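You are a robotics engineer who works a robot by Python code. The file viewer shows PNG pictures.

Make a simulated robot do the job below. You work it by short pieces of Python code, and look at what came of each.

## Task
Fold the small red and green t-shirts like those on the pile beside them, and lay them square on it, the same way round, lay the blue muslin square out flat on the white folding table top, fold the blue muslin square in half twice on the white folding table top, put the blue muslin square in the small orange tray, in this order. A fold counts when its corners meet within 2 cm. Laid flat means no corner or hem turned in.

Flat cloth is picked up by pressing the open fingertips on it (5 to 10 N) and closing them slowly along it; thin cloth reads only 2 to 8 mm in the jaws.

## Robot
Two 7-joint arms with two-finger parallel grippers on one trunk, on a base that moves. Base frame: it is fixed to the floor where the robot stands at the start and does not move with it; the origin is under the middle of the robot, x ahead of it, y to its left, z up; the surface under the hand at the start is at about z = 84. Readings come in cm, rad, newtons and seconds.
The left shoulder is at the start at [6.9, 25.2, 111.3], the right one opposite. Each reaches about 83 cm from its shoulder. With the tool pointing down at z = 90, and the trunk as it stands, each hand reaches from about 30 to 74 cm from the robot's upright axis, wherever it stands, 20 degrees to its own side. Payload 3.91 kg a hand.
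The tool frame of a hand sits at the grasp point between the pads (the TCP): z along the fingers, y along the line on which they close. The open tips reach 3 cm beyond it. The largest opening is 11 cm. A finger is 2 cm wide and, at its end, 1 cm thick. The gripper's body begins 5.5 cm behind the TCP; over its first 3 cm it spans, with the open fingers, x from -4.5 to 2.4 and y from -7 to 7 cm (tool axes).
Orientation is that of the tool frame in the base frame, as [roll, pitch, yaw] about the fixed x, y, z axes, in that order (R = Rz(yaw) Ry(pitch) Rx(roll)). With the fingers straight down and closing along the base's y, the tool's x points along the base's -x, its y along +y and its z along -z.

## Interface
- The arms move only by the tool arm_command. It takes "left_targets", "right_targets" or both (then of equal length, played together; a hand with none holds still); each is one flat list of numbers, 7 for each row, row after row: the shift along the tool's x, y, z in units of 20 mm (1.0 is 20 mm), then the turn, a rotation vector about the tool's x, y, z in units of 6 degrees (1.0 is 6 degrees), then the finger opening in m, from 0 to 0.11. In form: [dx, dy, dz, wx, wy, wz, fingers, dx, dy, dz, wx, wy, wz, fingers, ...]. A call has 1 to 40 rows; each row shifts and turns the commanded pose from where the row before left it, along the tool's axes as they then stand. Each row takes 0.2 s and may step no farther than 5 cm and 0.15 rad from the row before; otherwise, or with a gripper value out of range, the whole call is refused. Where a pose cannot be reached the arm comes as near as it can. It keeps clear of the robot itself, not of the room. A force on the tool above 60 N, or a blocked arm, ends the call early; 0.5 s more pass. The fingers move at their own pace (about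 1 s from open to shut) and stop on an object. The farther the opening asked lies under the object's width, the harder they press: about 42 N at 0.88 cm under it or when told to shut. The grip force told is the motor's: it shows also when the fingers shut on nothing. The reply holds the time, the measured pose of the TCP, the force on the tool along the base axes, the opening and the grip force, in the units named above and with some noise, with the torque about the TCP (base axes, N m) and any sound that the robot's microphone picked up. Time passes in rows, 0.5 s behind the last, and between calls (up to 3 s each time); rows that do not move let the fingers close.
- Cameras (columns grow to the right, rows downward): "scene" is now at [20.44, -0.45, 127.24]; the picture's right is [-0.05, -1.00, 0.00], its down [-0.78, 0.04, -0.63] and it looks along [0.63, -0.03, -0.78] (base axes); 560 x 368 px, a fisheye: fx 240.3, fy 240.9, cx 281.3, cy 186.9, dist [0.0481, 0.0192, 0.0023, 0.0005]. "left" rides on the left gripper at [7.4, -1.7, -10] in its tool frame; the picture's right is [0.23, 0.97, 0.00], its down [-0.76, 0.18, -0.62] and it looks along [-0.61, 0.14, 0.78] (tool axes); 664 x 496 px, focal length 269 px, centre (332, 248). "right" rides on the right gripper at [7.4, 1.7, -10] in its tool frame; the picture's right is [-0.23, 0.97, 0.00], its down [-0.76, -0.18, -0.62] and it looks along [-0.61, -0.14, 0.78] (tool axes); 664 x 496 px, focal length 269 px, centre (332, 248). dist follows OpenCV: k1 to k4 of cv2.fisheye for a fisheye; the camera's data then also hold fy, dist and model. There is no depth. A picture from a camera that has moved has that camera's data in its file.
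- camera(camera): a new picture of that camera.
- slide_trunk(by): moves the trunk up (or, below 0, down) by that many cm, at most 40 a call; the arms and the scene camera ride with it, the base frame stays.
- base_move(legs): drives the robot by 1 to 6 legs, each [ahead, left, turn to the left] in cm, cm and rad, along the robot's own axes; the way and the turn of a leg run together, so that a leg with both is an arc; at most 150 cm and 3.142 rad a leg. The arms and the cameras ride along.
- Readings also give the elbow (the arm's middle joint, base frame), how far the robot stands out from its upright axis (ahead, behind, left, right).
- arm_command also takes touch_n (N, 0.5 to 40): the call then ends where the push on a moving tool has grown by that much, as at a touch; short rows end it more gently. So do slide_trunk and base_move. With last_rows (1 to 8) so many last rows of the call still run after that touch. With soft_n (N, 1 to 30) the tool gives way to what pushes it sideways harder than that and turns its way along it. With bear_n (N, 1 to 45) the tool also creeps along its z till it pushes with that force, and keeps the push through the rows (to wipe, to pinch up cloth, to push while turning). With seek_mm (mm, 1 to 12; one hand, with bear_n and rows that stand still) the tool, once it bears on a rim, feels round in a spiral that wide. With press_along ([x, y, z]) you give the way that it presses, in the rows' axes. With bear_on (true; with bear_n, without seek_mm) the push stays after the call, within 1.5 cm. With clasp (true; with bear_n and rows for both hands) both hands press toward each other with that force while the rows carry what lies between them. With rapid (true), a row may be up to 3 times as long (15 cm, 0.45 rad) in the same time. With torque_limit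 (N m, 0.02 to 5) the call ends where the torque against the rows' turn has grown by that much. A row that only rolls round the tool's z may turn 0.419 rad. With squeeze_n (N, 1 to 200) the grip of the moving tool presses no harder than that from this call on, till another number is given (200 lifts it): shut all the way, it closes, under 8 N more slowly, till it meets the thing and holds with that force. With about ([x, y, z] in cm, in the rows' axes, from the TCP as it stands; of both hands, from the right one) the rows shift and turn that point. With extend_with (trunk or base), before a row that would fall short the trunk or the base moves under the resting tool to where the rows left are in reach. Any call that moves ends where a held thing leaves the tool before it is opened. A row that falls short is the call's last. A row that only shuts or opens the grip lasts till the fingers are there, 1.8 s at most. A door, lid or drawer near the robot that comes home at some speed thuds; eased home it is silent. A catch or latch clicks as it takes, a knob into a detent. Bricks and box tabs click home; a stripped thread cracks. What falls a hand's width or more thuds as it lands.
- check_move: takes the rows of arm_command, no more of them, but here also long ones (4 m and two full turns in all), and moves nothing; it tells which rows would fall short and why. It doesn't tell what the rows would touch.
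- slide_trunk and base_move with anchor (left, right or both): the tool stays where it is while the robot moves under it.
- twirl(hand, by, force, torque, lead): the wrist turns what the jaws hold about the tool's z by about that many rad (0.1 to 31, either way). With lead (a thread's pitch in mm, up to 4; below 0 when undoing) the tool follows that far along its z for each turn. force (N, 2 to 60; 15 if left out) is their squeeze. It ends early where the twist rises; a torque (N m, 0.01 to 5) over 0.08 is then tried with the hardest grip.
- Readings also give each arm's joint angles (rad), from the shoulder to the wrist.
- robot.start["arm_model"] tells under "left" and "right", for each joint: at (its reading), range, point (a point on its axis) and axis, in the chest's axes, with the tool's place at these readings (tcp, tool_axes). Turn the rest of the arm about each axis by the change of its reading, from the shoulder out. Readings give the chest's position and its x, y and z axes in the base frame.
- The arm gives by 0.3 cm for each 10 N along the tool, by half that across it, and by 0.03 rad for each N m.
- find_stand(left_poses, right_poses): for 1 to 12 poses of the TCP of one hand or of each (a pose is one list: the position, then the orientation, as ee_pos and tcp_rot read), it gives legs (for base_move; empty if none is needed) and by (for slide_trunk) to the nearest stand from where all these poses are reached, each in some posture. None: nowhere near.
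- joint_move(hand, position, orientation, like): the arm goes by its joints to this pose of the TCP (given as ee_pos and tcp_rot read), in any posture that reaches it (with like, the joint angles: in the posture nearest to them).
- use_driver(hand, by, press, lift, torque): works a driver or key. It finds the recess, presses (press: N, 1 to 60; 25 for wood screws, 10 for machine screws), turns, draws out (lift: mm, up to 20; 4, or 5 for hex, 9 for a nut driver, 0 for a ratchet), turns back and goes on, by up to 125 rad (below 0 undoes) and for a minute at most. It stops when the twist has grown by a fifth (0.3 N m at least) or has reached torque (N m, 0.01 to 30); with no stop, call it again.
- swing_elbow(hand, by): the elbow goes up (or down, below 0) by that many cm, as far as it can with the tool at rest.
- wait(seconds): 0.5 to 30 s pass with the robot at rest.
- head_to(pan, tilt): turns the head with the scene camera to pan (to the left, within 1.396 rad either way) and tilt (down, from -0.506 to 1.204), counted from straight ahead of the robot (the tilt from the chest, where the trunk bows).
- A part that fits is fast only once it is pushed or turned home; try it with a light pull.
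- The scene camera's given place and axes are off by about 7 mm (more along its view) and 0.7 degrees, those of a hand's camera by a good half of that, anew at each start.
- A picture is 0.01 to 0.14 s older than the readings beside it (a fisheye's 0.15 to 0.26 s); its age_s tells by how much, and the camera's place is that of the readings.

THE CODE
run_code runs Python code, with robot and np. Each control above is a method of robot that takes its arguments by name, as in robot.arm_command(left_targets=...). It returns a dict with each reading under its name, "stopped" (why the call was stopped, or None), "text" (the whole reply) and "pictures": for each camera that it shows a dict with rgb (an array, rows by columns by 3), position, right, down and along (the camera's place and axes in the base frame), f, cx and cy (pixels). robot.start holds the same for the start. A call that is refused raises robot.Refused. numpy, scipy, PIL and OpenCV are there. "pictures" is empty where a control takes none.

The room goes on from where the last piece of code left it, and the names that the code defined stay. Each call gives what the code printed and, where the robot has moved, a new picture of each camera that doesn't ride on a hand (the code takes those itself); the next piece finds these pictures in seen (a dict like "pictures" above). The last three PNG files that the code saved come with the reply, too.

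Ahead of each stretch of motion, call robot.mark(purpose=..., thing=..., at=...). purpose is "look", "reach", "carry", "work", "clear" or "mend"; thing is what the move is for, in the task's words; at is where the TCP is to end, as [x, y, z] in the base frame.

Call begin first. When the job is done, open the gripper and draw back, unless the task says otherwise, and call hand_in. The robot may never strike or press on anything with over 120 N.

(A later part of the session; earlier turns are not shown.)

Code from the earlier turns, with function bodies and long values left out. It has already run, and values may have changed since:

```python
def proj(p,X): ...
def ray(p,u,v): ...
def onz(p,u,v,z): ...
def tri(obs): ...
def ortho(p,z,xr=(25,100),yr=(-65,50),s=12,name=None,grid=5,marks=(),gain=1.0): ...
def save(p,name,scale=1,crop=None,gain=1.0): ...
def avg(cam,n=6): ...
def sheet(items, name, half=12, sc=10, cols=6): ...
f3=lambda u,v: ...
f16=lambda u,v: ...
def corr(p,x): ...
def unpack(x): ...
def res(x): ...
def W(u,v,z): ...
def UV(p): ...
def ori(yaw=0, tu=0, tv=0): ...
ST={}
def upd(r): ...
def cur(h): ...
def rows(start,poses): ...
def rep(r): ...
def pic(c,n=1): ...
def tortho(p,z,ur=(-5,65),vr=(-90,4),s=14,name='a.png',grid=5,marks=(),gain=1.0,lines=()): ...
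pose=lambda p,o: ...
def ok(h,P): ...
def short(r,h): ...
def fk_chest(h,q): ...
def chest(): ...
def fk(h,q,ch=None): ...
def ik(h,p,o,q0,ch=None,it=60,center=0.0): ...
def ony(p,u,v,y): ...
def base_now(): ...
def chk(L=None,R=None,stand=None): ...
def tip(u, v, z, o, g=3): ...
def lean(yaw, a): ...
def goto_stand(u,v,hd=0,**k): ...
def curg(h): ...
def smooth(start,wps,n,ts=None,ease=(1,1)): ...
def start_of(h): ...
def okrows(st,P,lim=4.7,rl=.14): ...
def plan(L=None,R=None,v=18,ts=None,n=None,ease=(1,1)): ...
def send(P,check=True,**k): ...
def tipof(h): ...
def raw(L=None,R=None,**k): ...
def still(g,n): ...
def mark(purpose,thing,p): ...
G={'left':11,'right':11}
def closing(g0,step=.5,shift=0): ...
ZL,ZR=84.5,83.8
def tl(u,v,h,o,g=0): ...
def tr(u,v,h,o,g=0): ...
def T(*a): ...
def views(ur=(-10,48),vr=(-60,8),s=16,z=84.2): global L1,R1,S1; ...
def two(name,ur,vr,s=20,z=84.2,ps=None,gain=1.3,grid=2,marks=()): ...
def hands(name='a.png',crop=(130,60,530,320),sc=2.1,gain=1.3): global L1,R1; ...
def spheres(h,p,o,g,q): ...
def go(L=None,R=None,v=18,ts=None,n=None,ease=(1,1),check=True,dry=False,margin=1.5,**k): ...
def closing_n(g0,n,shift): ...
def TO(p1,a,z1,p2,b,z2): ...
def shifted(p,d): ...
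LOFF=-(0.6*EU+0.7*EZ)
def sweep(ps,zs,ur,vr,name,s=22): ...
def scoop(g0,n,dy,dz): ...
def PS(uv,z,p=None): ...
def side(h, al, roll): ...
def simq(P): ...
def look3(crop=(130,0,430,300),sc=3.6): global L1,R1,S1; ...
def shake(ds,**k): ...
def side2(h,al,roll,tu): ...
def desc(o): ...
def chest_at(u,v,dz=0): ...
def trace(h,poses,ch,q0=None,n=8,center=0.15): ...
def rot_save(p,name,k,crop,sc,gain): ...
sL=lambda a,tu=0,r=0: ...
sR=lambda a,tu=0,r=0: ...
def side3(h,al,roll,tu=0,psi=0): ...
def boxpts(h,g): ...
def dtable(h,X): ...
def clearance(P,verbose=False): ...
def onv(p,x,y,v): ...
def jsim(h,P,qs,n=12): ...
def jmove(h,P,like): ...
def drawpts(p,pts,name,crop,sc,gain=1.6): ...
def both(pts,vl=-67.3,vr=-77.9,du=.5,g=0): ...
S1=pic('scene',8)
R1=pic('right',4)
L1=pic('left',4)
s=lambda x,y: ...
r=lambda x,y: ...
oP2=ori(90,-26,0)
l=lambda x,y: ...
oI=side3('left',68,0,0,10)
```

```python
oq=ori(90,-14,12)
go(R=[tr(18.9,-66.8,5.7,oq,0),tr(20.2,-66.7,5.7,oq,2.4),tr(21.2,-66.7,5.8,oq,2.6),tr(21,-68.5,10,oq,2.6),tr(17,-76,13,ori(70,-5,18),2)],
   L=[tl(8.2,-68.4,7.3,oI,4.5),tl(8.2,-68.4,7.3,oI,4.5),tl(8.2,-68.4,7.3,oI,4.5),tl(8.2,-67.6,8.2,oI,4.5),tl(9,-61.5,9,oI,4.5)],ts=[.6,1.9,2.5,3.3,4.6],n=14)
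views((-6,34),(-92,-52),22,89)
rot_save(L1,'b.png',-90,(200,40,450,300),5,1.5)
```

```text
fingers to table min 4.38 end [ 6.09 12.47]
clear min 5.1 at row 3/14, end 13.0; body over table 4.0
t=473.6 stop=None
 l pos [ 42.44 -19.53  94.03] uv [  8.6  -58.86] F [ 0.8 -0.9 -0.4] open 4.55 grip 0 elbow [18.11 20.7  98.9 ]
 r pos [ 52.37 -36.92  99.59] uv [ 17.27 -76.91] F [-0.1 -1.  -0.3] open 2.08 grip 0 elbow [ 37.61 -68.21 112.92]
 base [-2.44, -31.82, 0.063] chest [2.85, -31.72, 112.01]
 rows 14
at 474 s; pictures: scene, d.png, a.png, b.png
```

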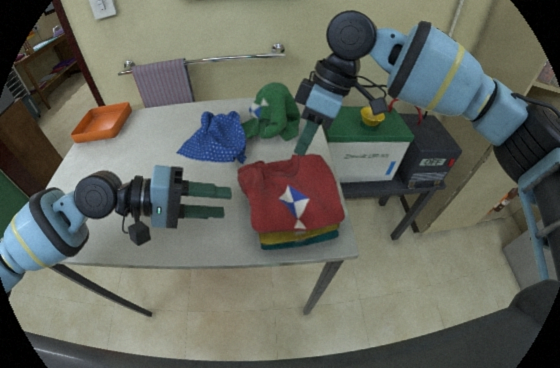

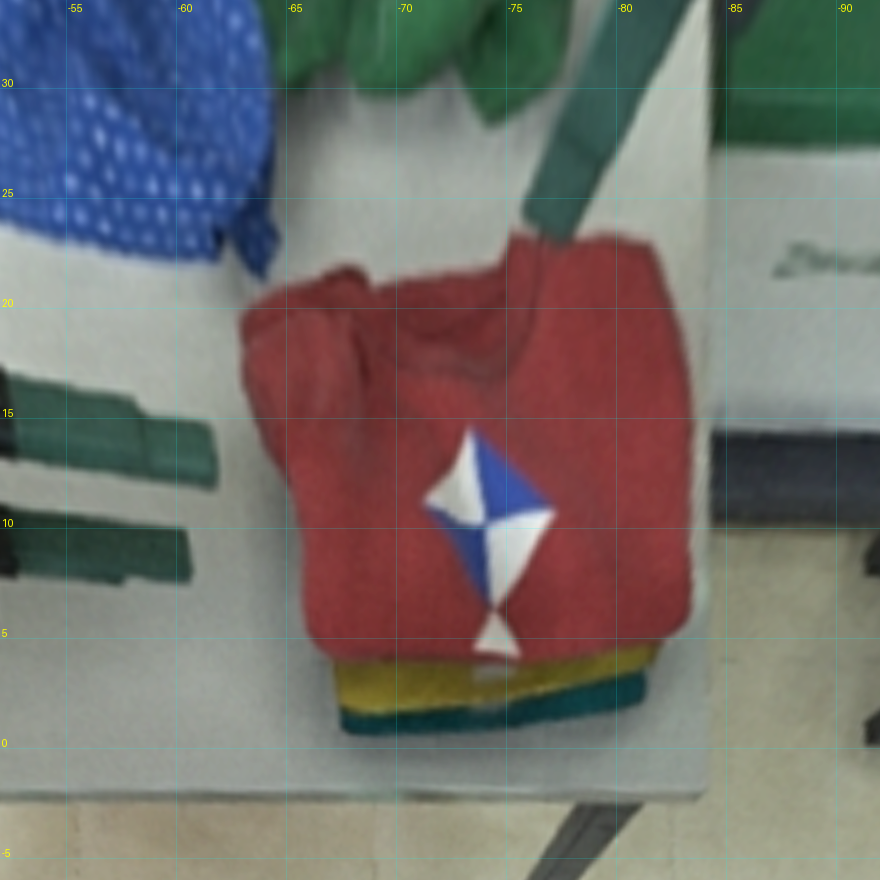

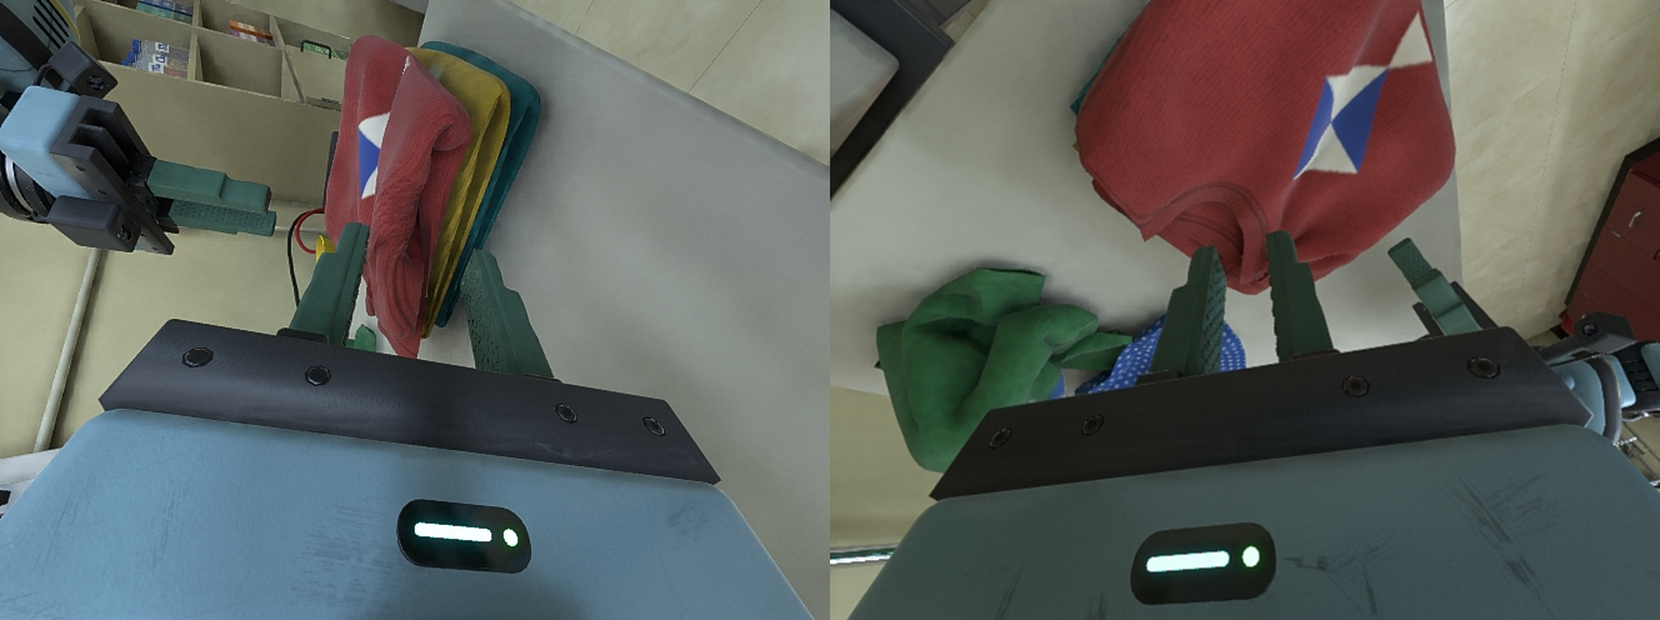

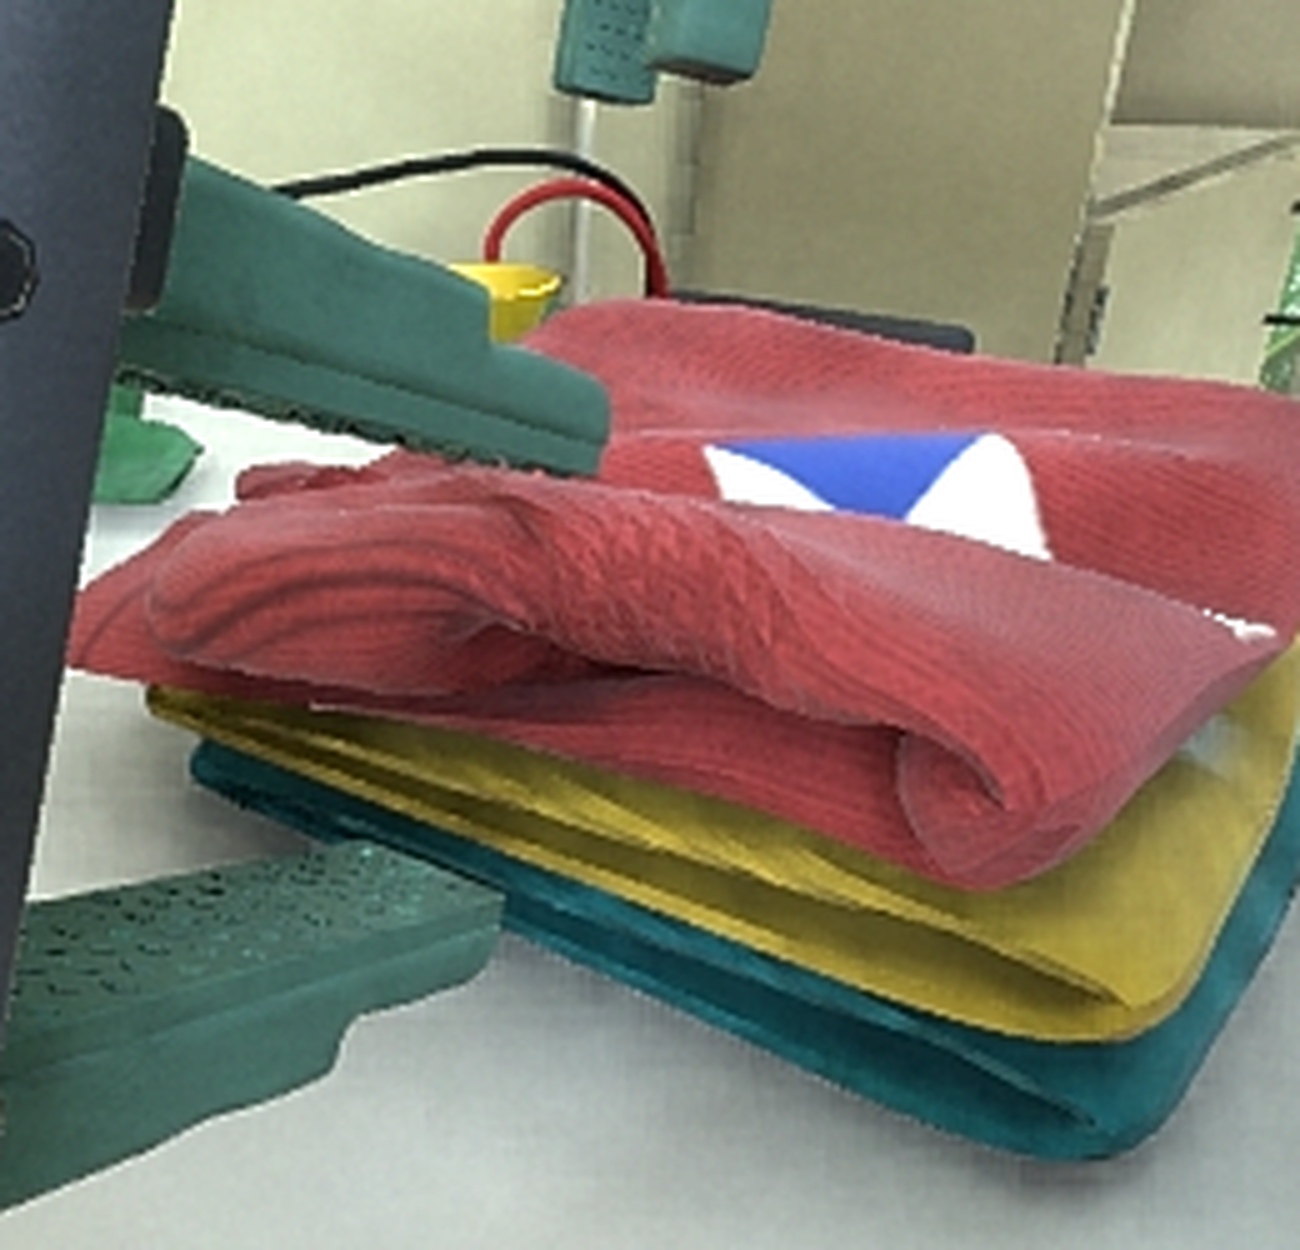

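```python
mark('mend','red t-shirt shoulders',tl(17.6,-64.3,5.6,sL(60),0))
go(L=[tl(14,-59.5,8,sL(62),4.5),tl(18,-59.8,6.2,sL(60),4.6)],R=[tr(19,-83,12,side('right',35,-45),3.5),tr(19.6,-85.3,7.4,sR(60),4.6)],ts=[1,2])
views((-6,34),(-92,-52),22,90)
rot_save(L1,'b.png',-90,(220,40,450,290),5,1.5);rot_save(R1,'c.png',90,(220,40,450,290),5,1.5)
```

```text
fingers to table min 3.44 end [3.44 4.86]
clear min 13.4 at row 1/15, end 21.7; body over table 4.5
t=477.1 stop=None
 l pos [ 51.72 -17.2   92.17] uv [ 18.03 -57.19] F [ 0.7 -0.9 -0.4] open 4.55 grip 0 elbow [24.58 15.72 98.59]
 r pos [ 55.65 -47.78  92.71] uv [ 19.78 -87.98] F [ 0.  -0.9 -0.3] open 4.67 grip 0 elbow [ 29.89 -79.21 104.  ]
 base [-2.44, -31.82, 0.063] chest [2.86, -31.71, 112.12]
 rows 15
at 477 s; pictures: scene, a.png, b.png, c.png
```

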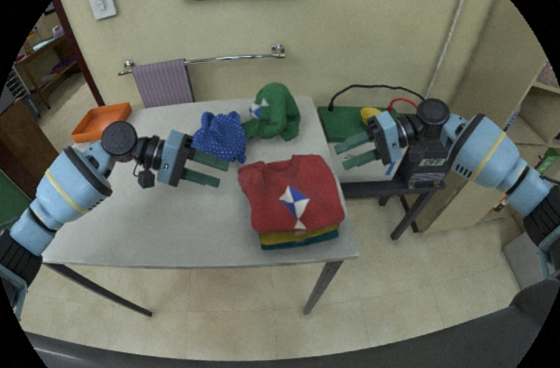

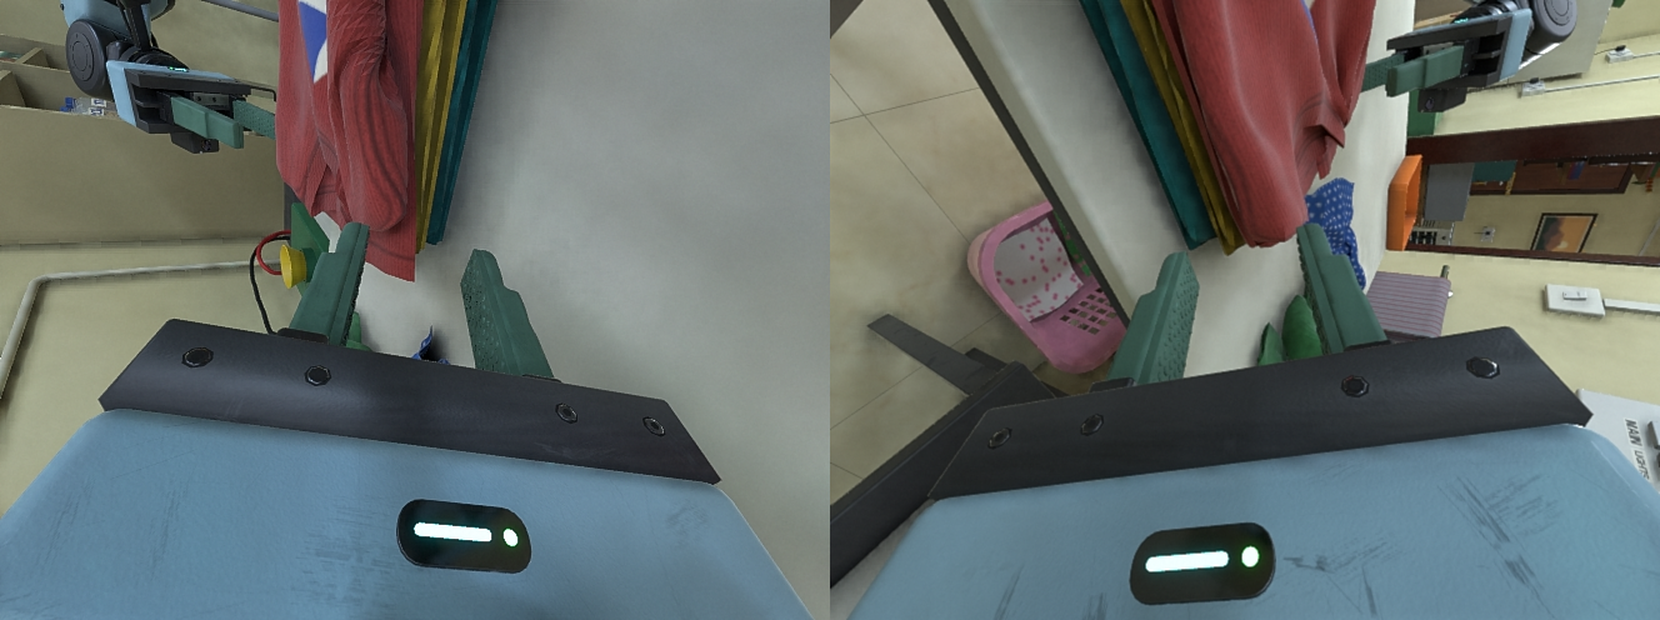

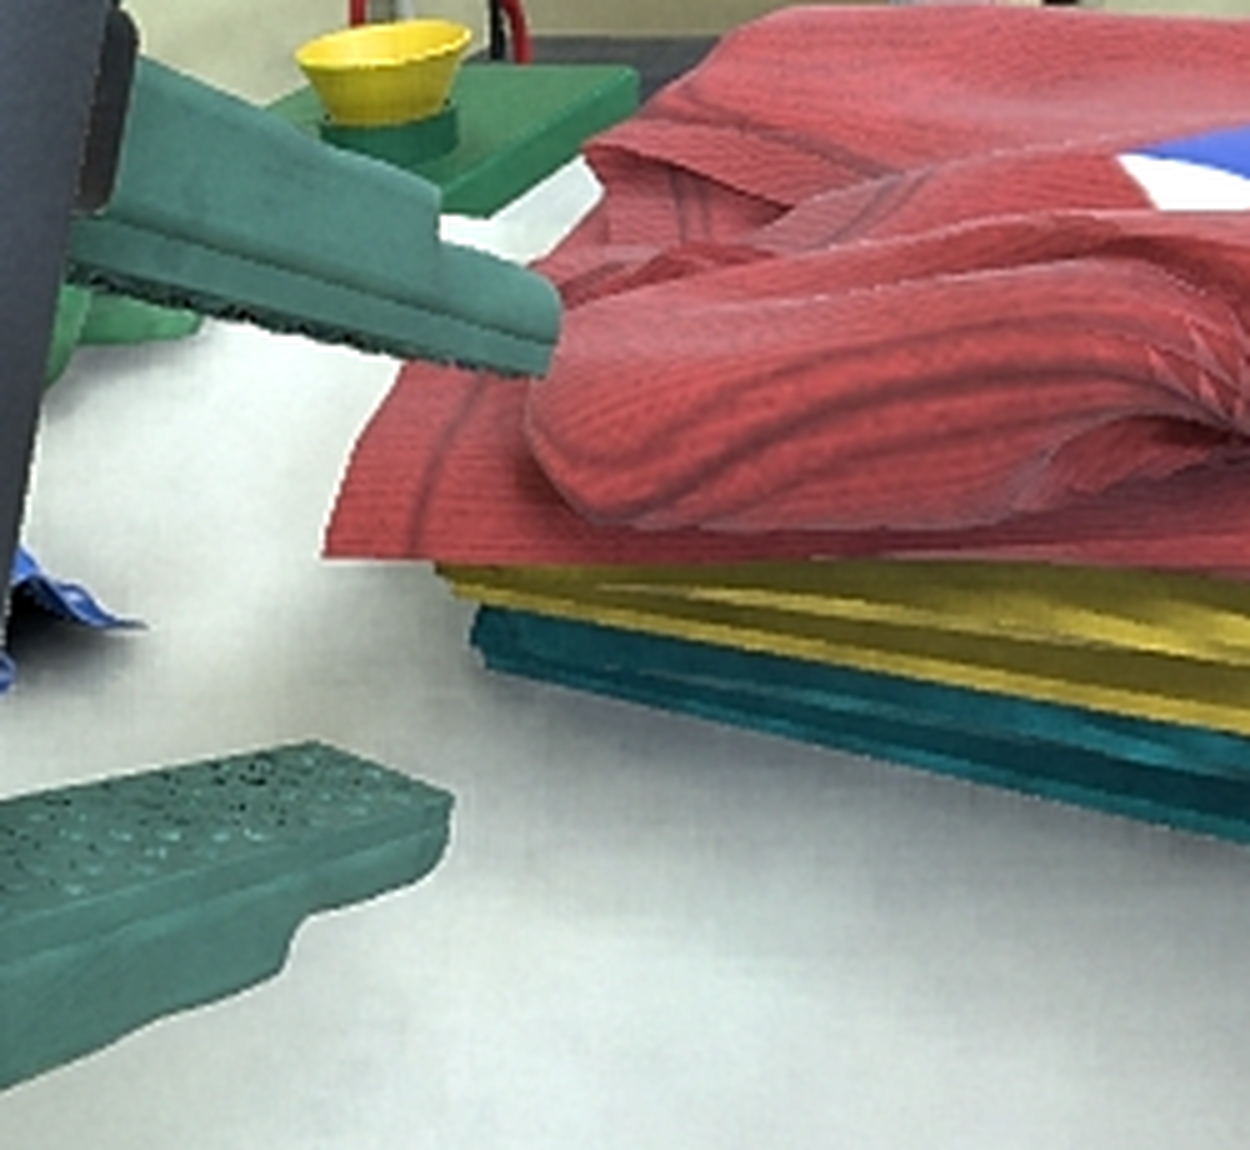

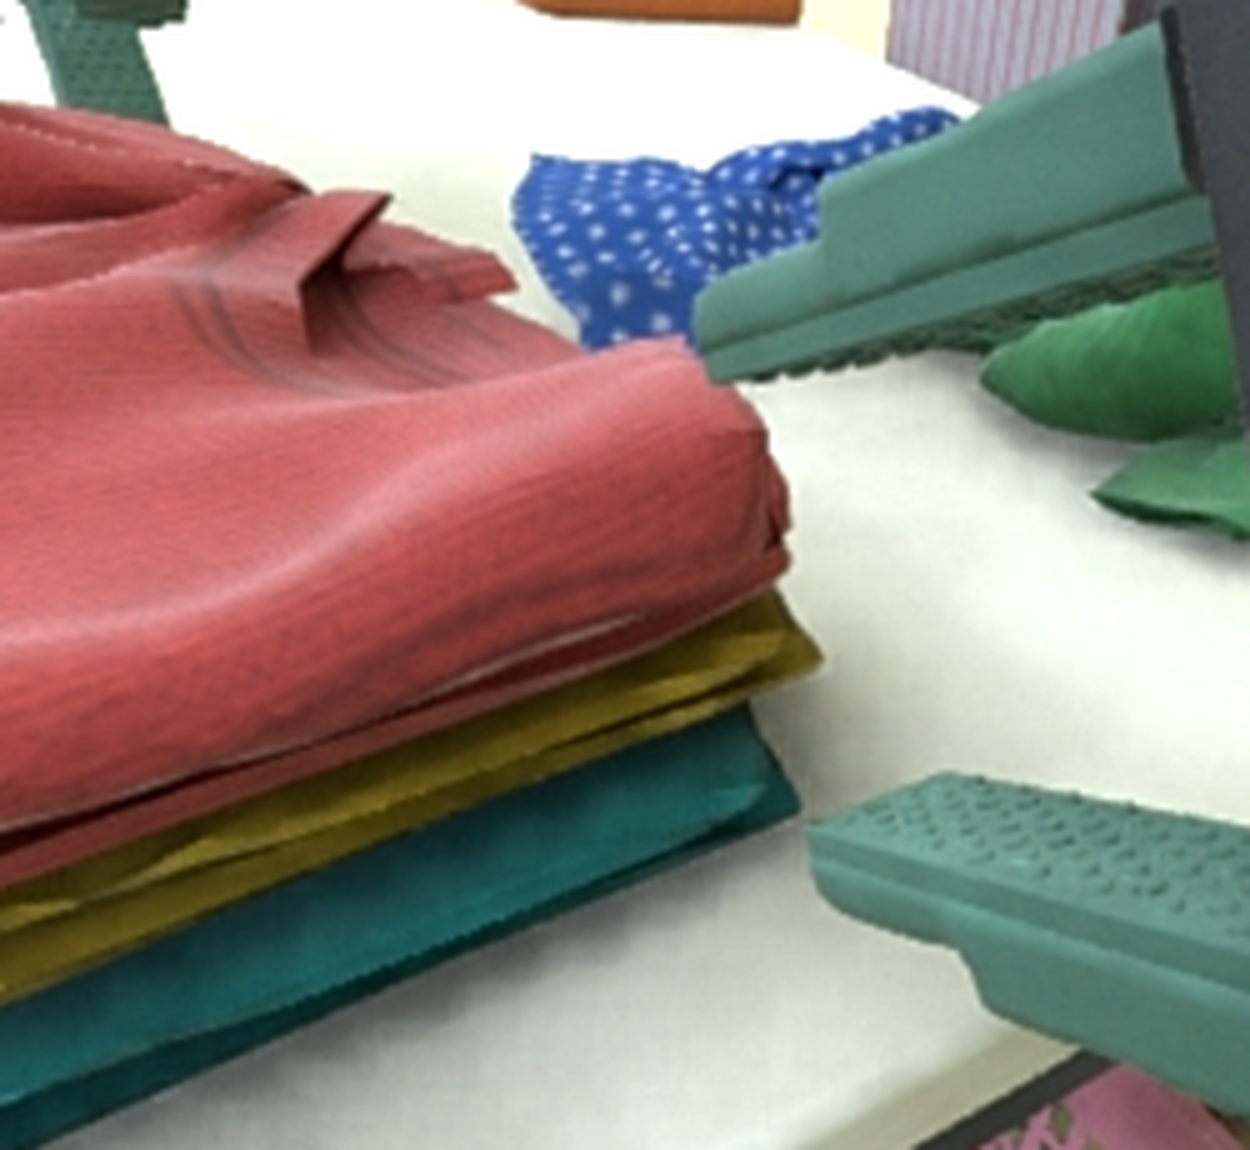

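```python
names=['W','UV','ori','lean','side','side2','side3','sL','sR','tl','tr','go','both','raw','still','closing_n','scoop','shake','goto_stand','jsim','jmove','mark','tipof','cur','pic','views','rot_save','save','tortho','two','sweep','drawpts','T','onv','onz','shifted','desc']
views(ur=(-10,62),vr=(-95,5),s=12,z=84.2)
save(S1,'s.png',2)
for h in('left','right'): print(h,tipof(h),G[h],ST[h+'_joint angles'])
print(ZL,ZR,LOFF)
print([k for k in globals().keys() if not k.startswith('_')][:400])
```

```text
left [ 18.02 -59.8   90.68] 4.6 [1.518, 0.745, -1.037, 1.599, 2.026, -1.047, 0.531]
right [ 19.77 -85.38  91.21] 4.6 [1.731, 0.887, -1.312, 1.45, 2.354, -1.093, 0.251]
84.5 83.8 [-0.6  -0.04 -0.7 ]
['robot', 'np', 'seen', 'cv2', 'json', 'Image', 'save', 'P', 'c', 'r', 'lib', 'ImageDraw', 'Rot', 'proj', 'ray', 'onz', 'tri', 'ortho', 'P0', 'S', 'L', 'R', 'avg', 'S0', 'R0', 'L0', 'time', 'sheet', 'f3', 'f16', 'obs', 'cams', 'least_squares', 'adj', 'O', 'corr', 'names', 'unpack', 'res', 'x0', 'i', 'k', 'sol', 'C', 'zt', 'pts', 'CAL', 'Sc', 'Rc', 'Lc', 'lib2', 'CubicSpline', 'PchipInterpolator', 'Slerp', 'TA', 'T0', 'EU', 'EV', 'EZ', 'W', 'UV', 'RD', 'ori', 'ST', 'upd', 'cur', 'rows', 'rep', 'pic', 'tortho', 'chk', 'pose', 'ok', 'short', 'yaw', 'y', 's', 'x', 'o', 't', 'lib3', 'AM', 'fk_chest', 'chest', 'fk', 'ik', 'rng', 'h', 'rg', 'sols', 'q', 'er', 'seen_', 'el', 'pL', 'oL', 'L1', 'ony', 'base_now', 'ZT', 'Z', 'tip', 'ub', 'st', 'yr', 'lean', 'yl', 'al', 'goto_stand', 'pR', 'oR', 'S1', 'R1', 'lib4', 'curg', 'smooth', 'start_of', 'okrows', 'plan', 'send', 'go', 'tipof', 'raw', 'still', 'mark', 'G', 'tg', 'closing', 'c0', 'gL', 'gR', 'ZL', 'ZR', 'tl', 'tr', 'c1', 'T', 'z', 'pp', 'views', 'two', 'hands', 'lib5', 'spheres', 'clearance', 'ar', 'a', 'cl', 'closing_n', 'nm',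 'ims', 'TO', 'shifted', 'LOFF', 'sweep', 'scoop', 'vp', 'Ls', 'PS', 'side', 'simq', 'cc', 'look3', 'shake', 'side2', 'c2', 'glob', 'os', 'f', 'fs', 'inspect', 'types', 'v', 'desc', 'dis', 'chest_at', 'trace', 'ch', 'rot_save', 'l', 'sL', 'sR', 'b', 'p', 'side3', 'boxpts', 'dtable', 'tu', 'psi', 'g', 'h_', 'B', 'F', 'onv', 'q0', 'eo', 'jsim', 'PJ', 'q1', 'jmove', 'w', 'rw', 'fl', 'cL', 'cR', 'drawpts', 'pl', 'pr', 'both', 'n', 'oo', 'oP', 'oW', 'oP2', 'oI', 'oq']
at 477 s; pictures: d.png, a.png, s.png
```

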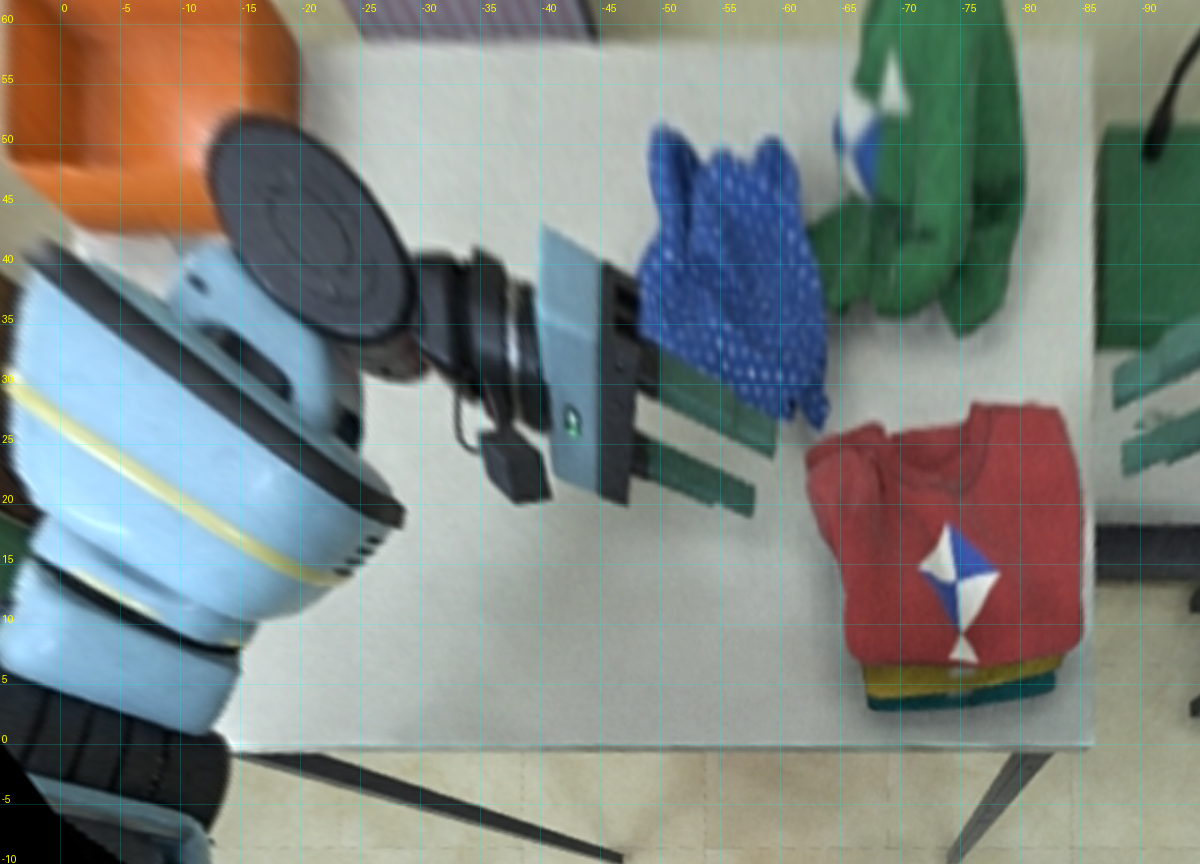

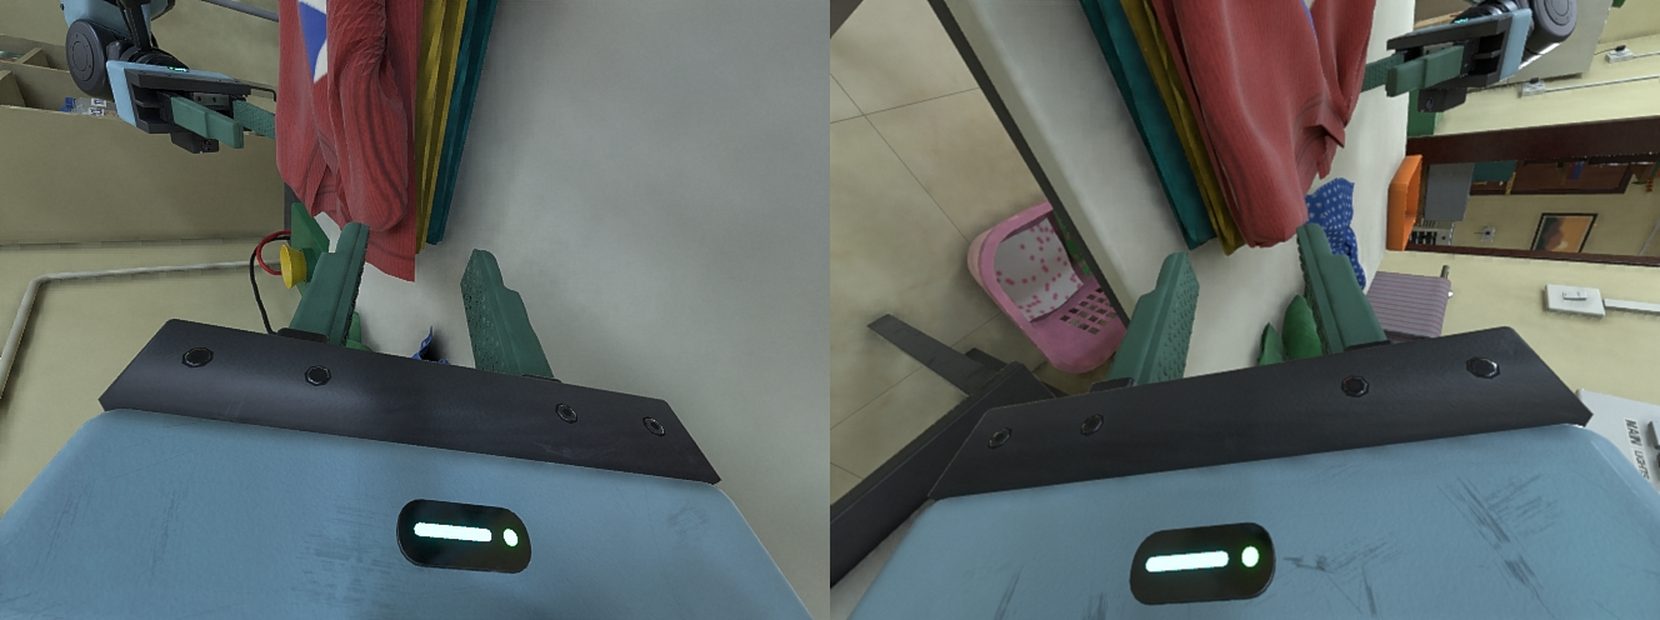

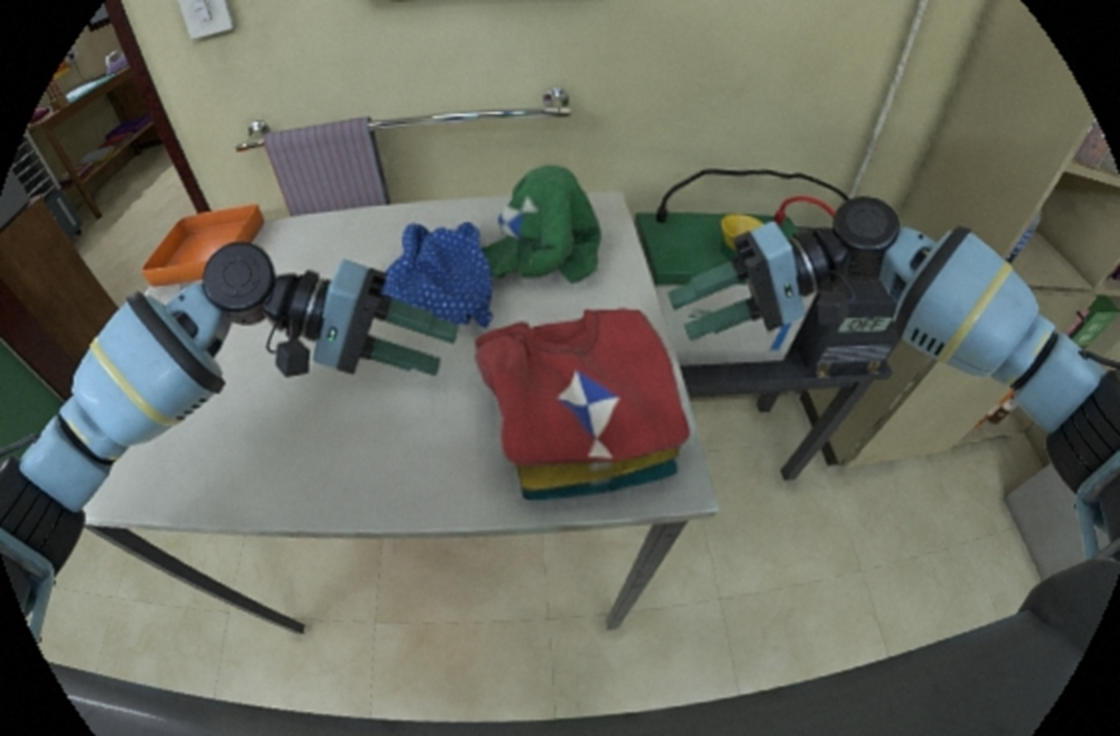

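```python
L1=pic('left',4);R1=pic('right',4)
rot_save(L1,'a.png',-90,(170,0,450,290),3.6,1.5)
rot_save(R1,'b.png',90,(200,0,480,290),3.6,1.5)
tortho(S1,89.2,ur=(-2,28),vr=(-88,-58),s=30,name='d.png',grid=2,gain=1.4)
```

```text
at 477 s; pictures: a.png, b.png, d.png
```

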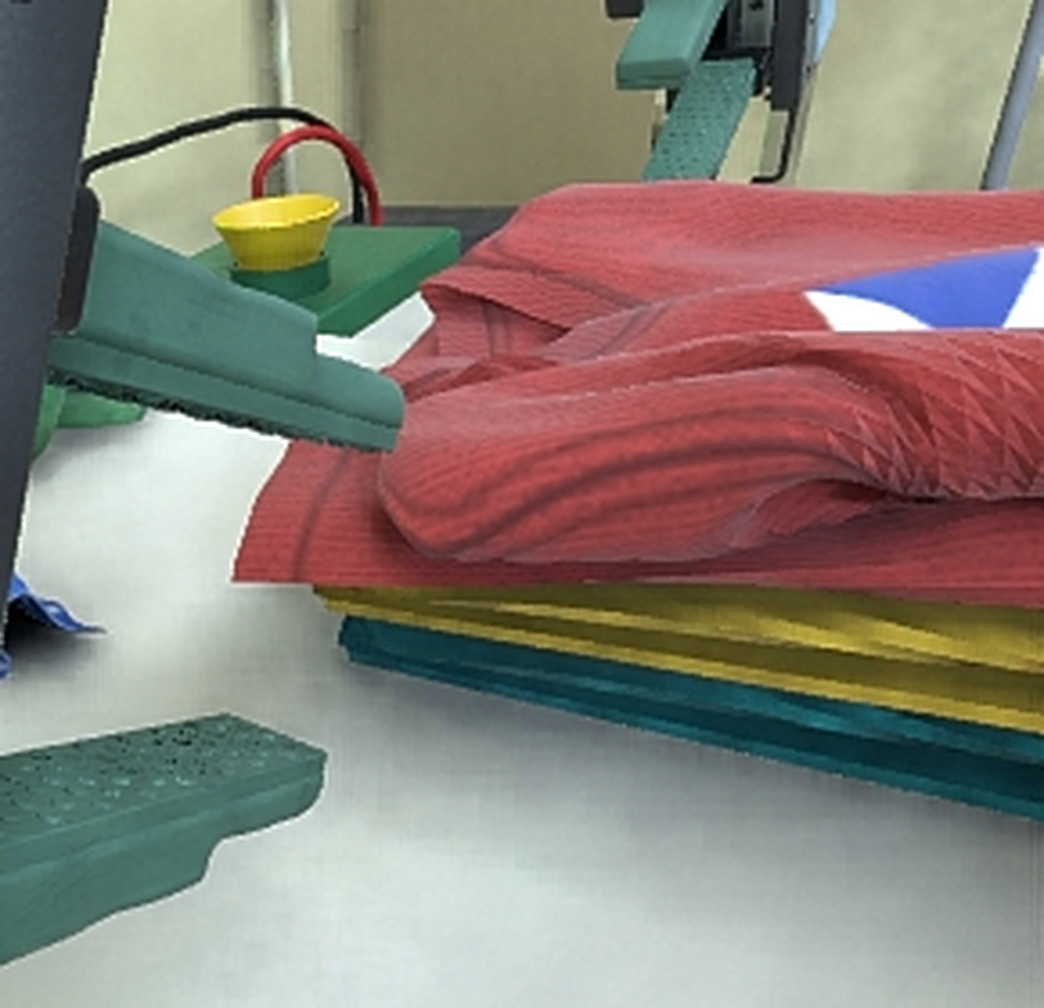

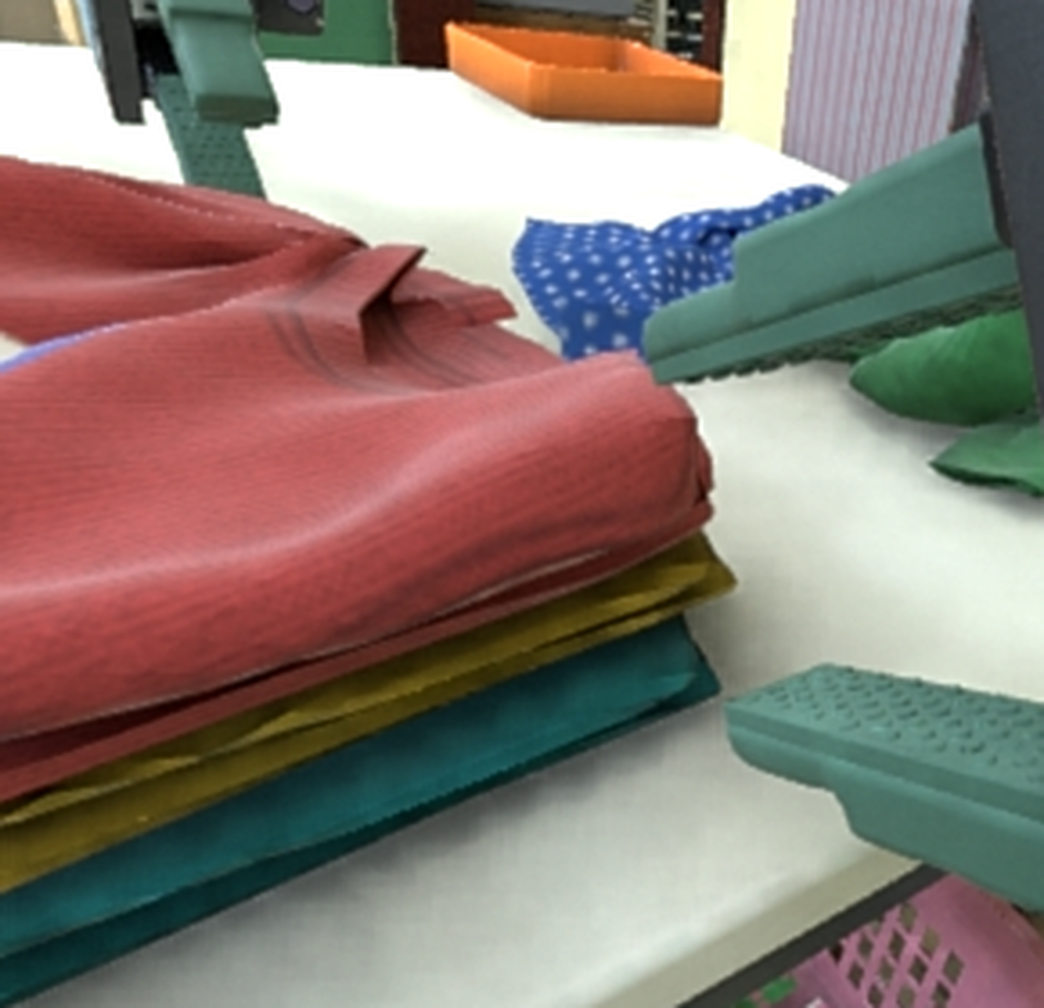

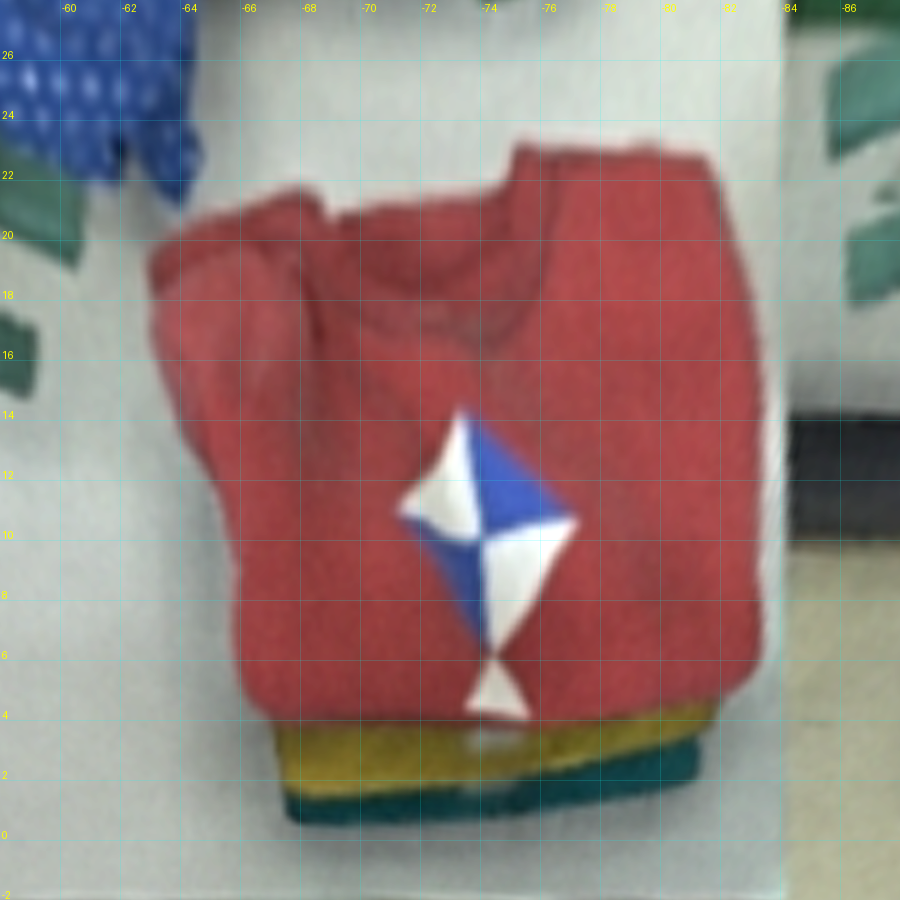

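```python
fb=lambda x,y:(200+(1008-y)/3.6,x/3.6); fa=lambda x,y:(170+y/3.6,(1044-x)/3.6)
def sc_px(u,v,z): return proj(S1,W(u,v,z))
# right roll far corner
for nm,q,s in(('R roll top far',fb(660,375),(22.8,-81.3)),('R HSP',fb(422,248),(23.2,-75.3))):
    print(nm,T((R1,*q),(S1,*sc_px(*s,89.2))))
for nm,q in(('roll bottom',(605,552)),('hem end',(710,515)),('roll top',(630,355)),('roll far',(705,470)),('yellow',(735,580)),('teal',(720,690)),('slit',(300,672)),('slit2',(100,745)),('lower tip',(728,705)),('lower tip2',(825,668))):
    print(nm,[onv(R1,*fb(*q),v) for v in(-80.5,-81.5,-82.5)])
print('left')
for nm,q in(('bunch far',(385,490)),('bunch bottom',(450,555)),('bunch b2',(650,562)),('bunch top',(520,380)),('hem corner',(233,580)),('hem side',(700,590)),('yellow',(315,592)),('teal',(345,655))):
    print(nm,[onv(L1,*fa(*q),v) for v in(-62.5,-63.5,-64.5)])
print(T((L1,*fa(233,580)),(S1,*sc_px(19.4,-62.9,89.2))))
```

```text
R roll top far (array([ 20.39, -80.52,  91.81]), array([0.22, 0.22]))
R HSP (array([ 18.58, -74.65,  92.98]), array([0.44, 0.44]))
roll bottom [array([ 19.48, -80.5 ,   4.62]), array([ 19.  , -81.5 ,   5.36]), array([ 18.52, -82.5 ,   6.09])]
hem end [array([ 21.84, -80.5 ,   4.88]), array([ 21.2 , -81.5 ,   5.59]), array([ 20.57, -82.5 ,   6.31])]
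roll top [array([ 19.95, -80.5 ,   8.73]), array([ 19.44, -81.5 ,   9.19]), array([ 18.94, -82.5 ,   9.65])]
roll far [array([ 21.65, -80.5 ,   6.  ]), array([ 21.03, -81.5 ,   6.65]), array([ 20.41, -82.5 ,   7.29])]
yellow [array([ 22.61, -80.5 ,   2.95]), array([ 21.92, -81.5 ,   3.8 ]), array([ 21.24, -82.5 ,   4.64])]
teal [array([ 22.44, -80.5 ,  -0.26]), array([ 21.77, -81.5 ,   0.8 ]), array([ 21.09, -82.5 ,   1.86])]
slit [array([ 14.01, -80.5 ,   3.79]), array([ 13.9 , -81.5 ,   4.58]), array([ 13.78, -82.5 ,   5.37])]
slit2 [array([ 11.26, -80.5 ,   3.47]), array([ 11.33, -81.5 ,   4.28]), array([ 11.4 , -82.5 ,   5.09])]
lower tip [array([ 22.71, -80.5 ,  -0.86]), array([ 22.02, -81.5 ,   0.23]), array([ 21.33, -82.5 ,   1.33])]
lower tip2 [array([ 25.7, -80.5,  -0.9]), array([ 24.81, -81.5 ,   0.2 ]), array([ 23.92, -82.5 ,   1.3 ])]
left
bunch far [array([ 18.06, -62.5 ,   7.33]), array([ 18.6 , -63.5 ,   6.75]), array([ 19.15, -64.5 ,   6.17])]
bunch bottom [array([ 16.88, -62.5 ,   6.34]), array([ 17.34, -63.5 ,   5.68]), array([ 17.79, -64.5 ,   5.03])]
bunch b2 [array([ 13.81, -62.5 ,   6.99]), array([ 14.03, -63.5 ,   6.38]), array([ 14.26, -64.5 ,   5.78])]
bunch top [array([ 15.84, -62.5 ,   9.55]), array([ 16.22, -63.5 ,   9.14]), array([ 16.6 , -64.5 ,   8.72])]
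hem corner [array([ 21.6 , -62.5 ,   4.55]), array([ 22.41, -63.5 ,   3.77]), array([ 23.22, -64.5 ,   2.98])]
hem side [array([ 13.11, -62.5 ,   6.7 ]), array([ 13.28, -63.5 ,   6.07]), array([ 13.46, -64.5 ,   5.44])]
yellow [array([ 19.62, -62.5 ,   4.82]), array([ 20.28, -63.5 ,   4.05]), array([ 20.94, -64.5 ,   3.28])]
teal [array([ 19.03, -62.5 ,   3.51]), array([ 19.64, -63.5 ,   2.64]), array([ 20.26, -64.5 ,   1.78])]
(array([ 21.31, -62.59,  87.88]), array([0.47, 0.47]))
at 477 s; pictures: none, as the robot has not moved
```

```python
pL=tl(17.4,-63.6,7.4,sL(60),4.6);pR=tr(20.3,-81.5,7.4,sR(60),4.6)
mark('mend','small red t-shirt: take it by both shoulders to refold the bunched one',pL)
go(L=[tl(17.7,-61.2,7.3,sL(60),4.6),pL],R=[tr(20,-83.5,7.4,sR(60),4.6),pR],v=7)
L0,R0=L1,R1
L1=pic('left',4);R1=pic('right',4);S1=pic('scene',3)
rot_save(L1,'a.png',-90,(190,60,440,320),4,1.5)
rot_save(R1,'b.png',90,(220,60,470,320),4,1.5)
tortho(S1,89.2,ur=(-2,28),vr=(-88,-58),s=30,name='d.png',grid=2,gain=1.4)
```

```text
fingers to table min 4.02 end [4.64 4.64]
clear min 14.3 at row 4/4, end 14.3; body over table 5.0
t=478.5 stop=None
 l pos [ 51.41 -21.09  93.45] uv [ 17.44 -61.05] F [ 0.8 -0.7 -0.2] open 4.55 grip 0 elbow [26.21 14.1  98.89]
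 r pos [ 55.77 -43.87  92.69] uv [ 20.17 -84.08] F [-0.2 -1.5 -0.3] open 4.67 grip 0 elbow [ 31.4  -77.4  103.59]
 base [-2.44, -31.82, 0.063] chest [2.85, -31.71, 112.12]
 rows 4
at 478 s; pictures: scene, a.png, b.png, d.png
```

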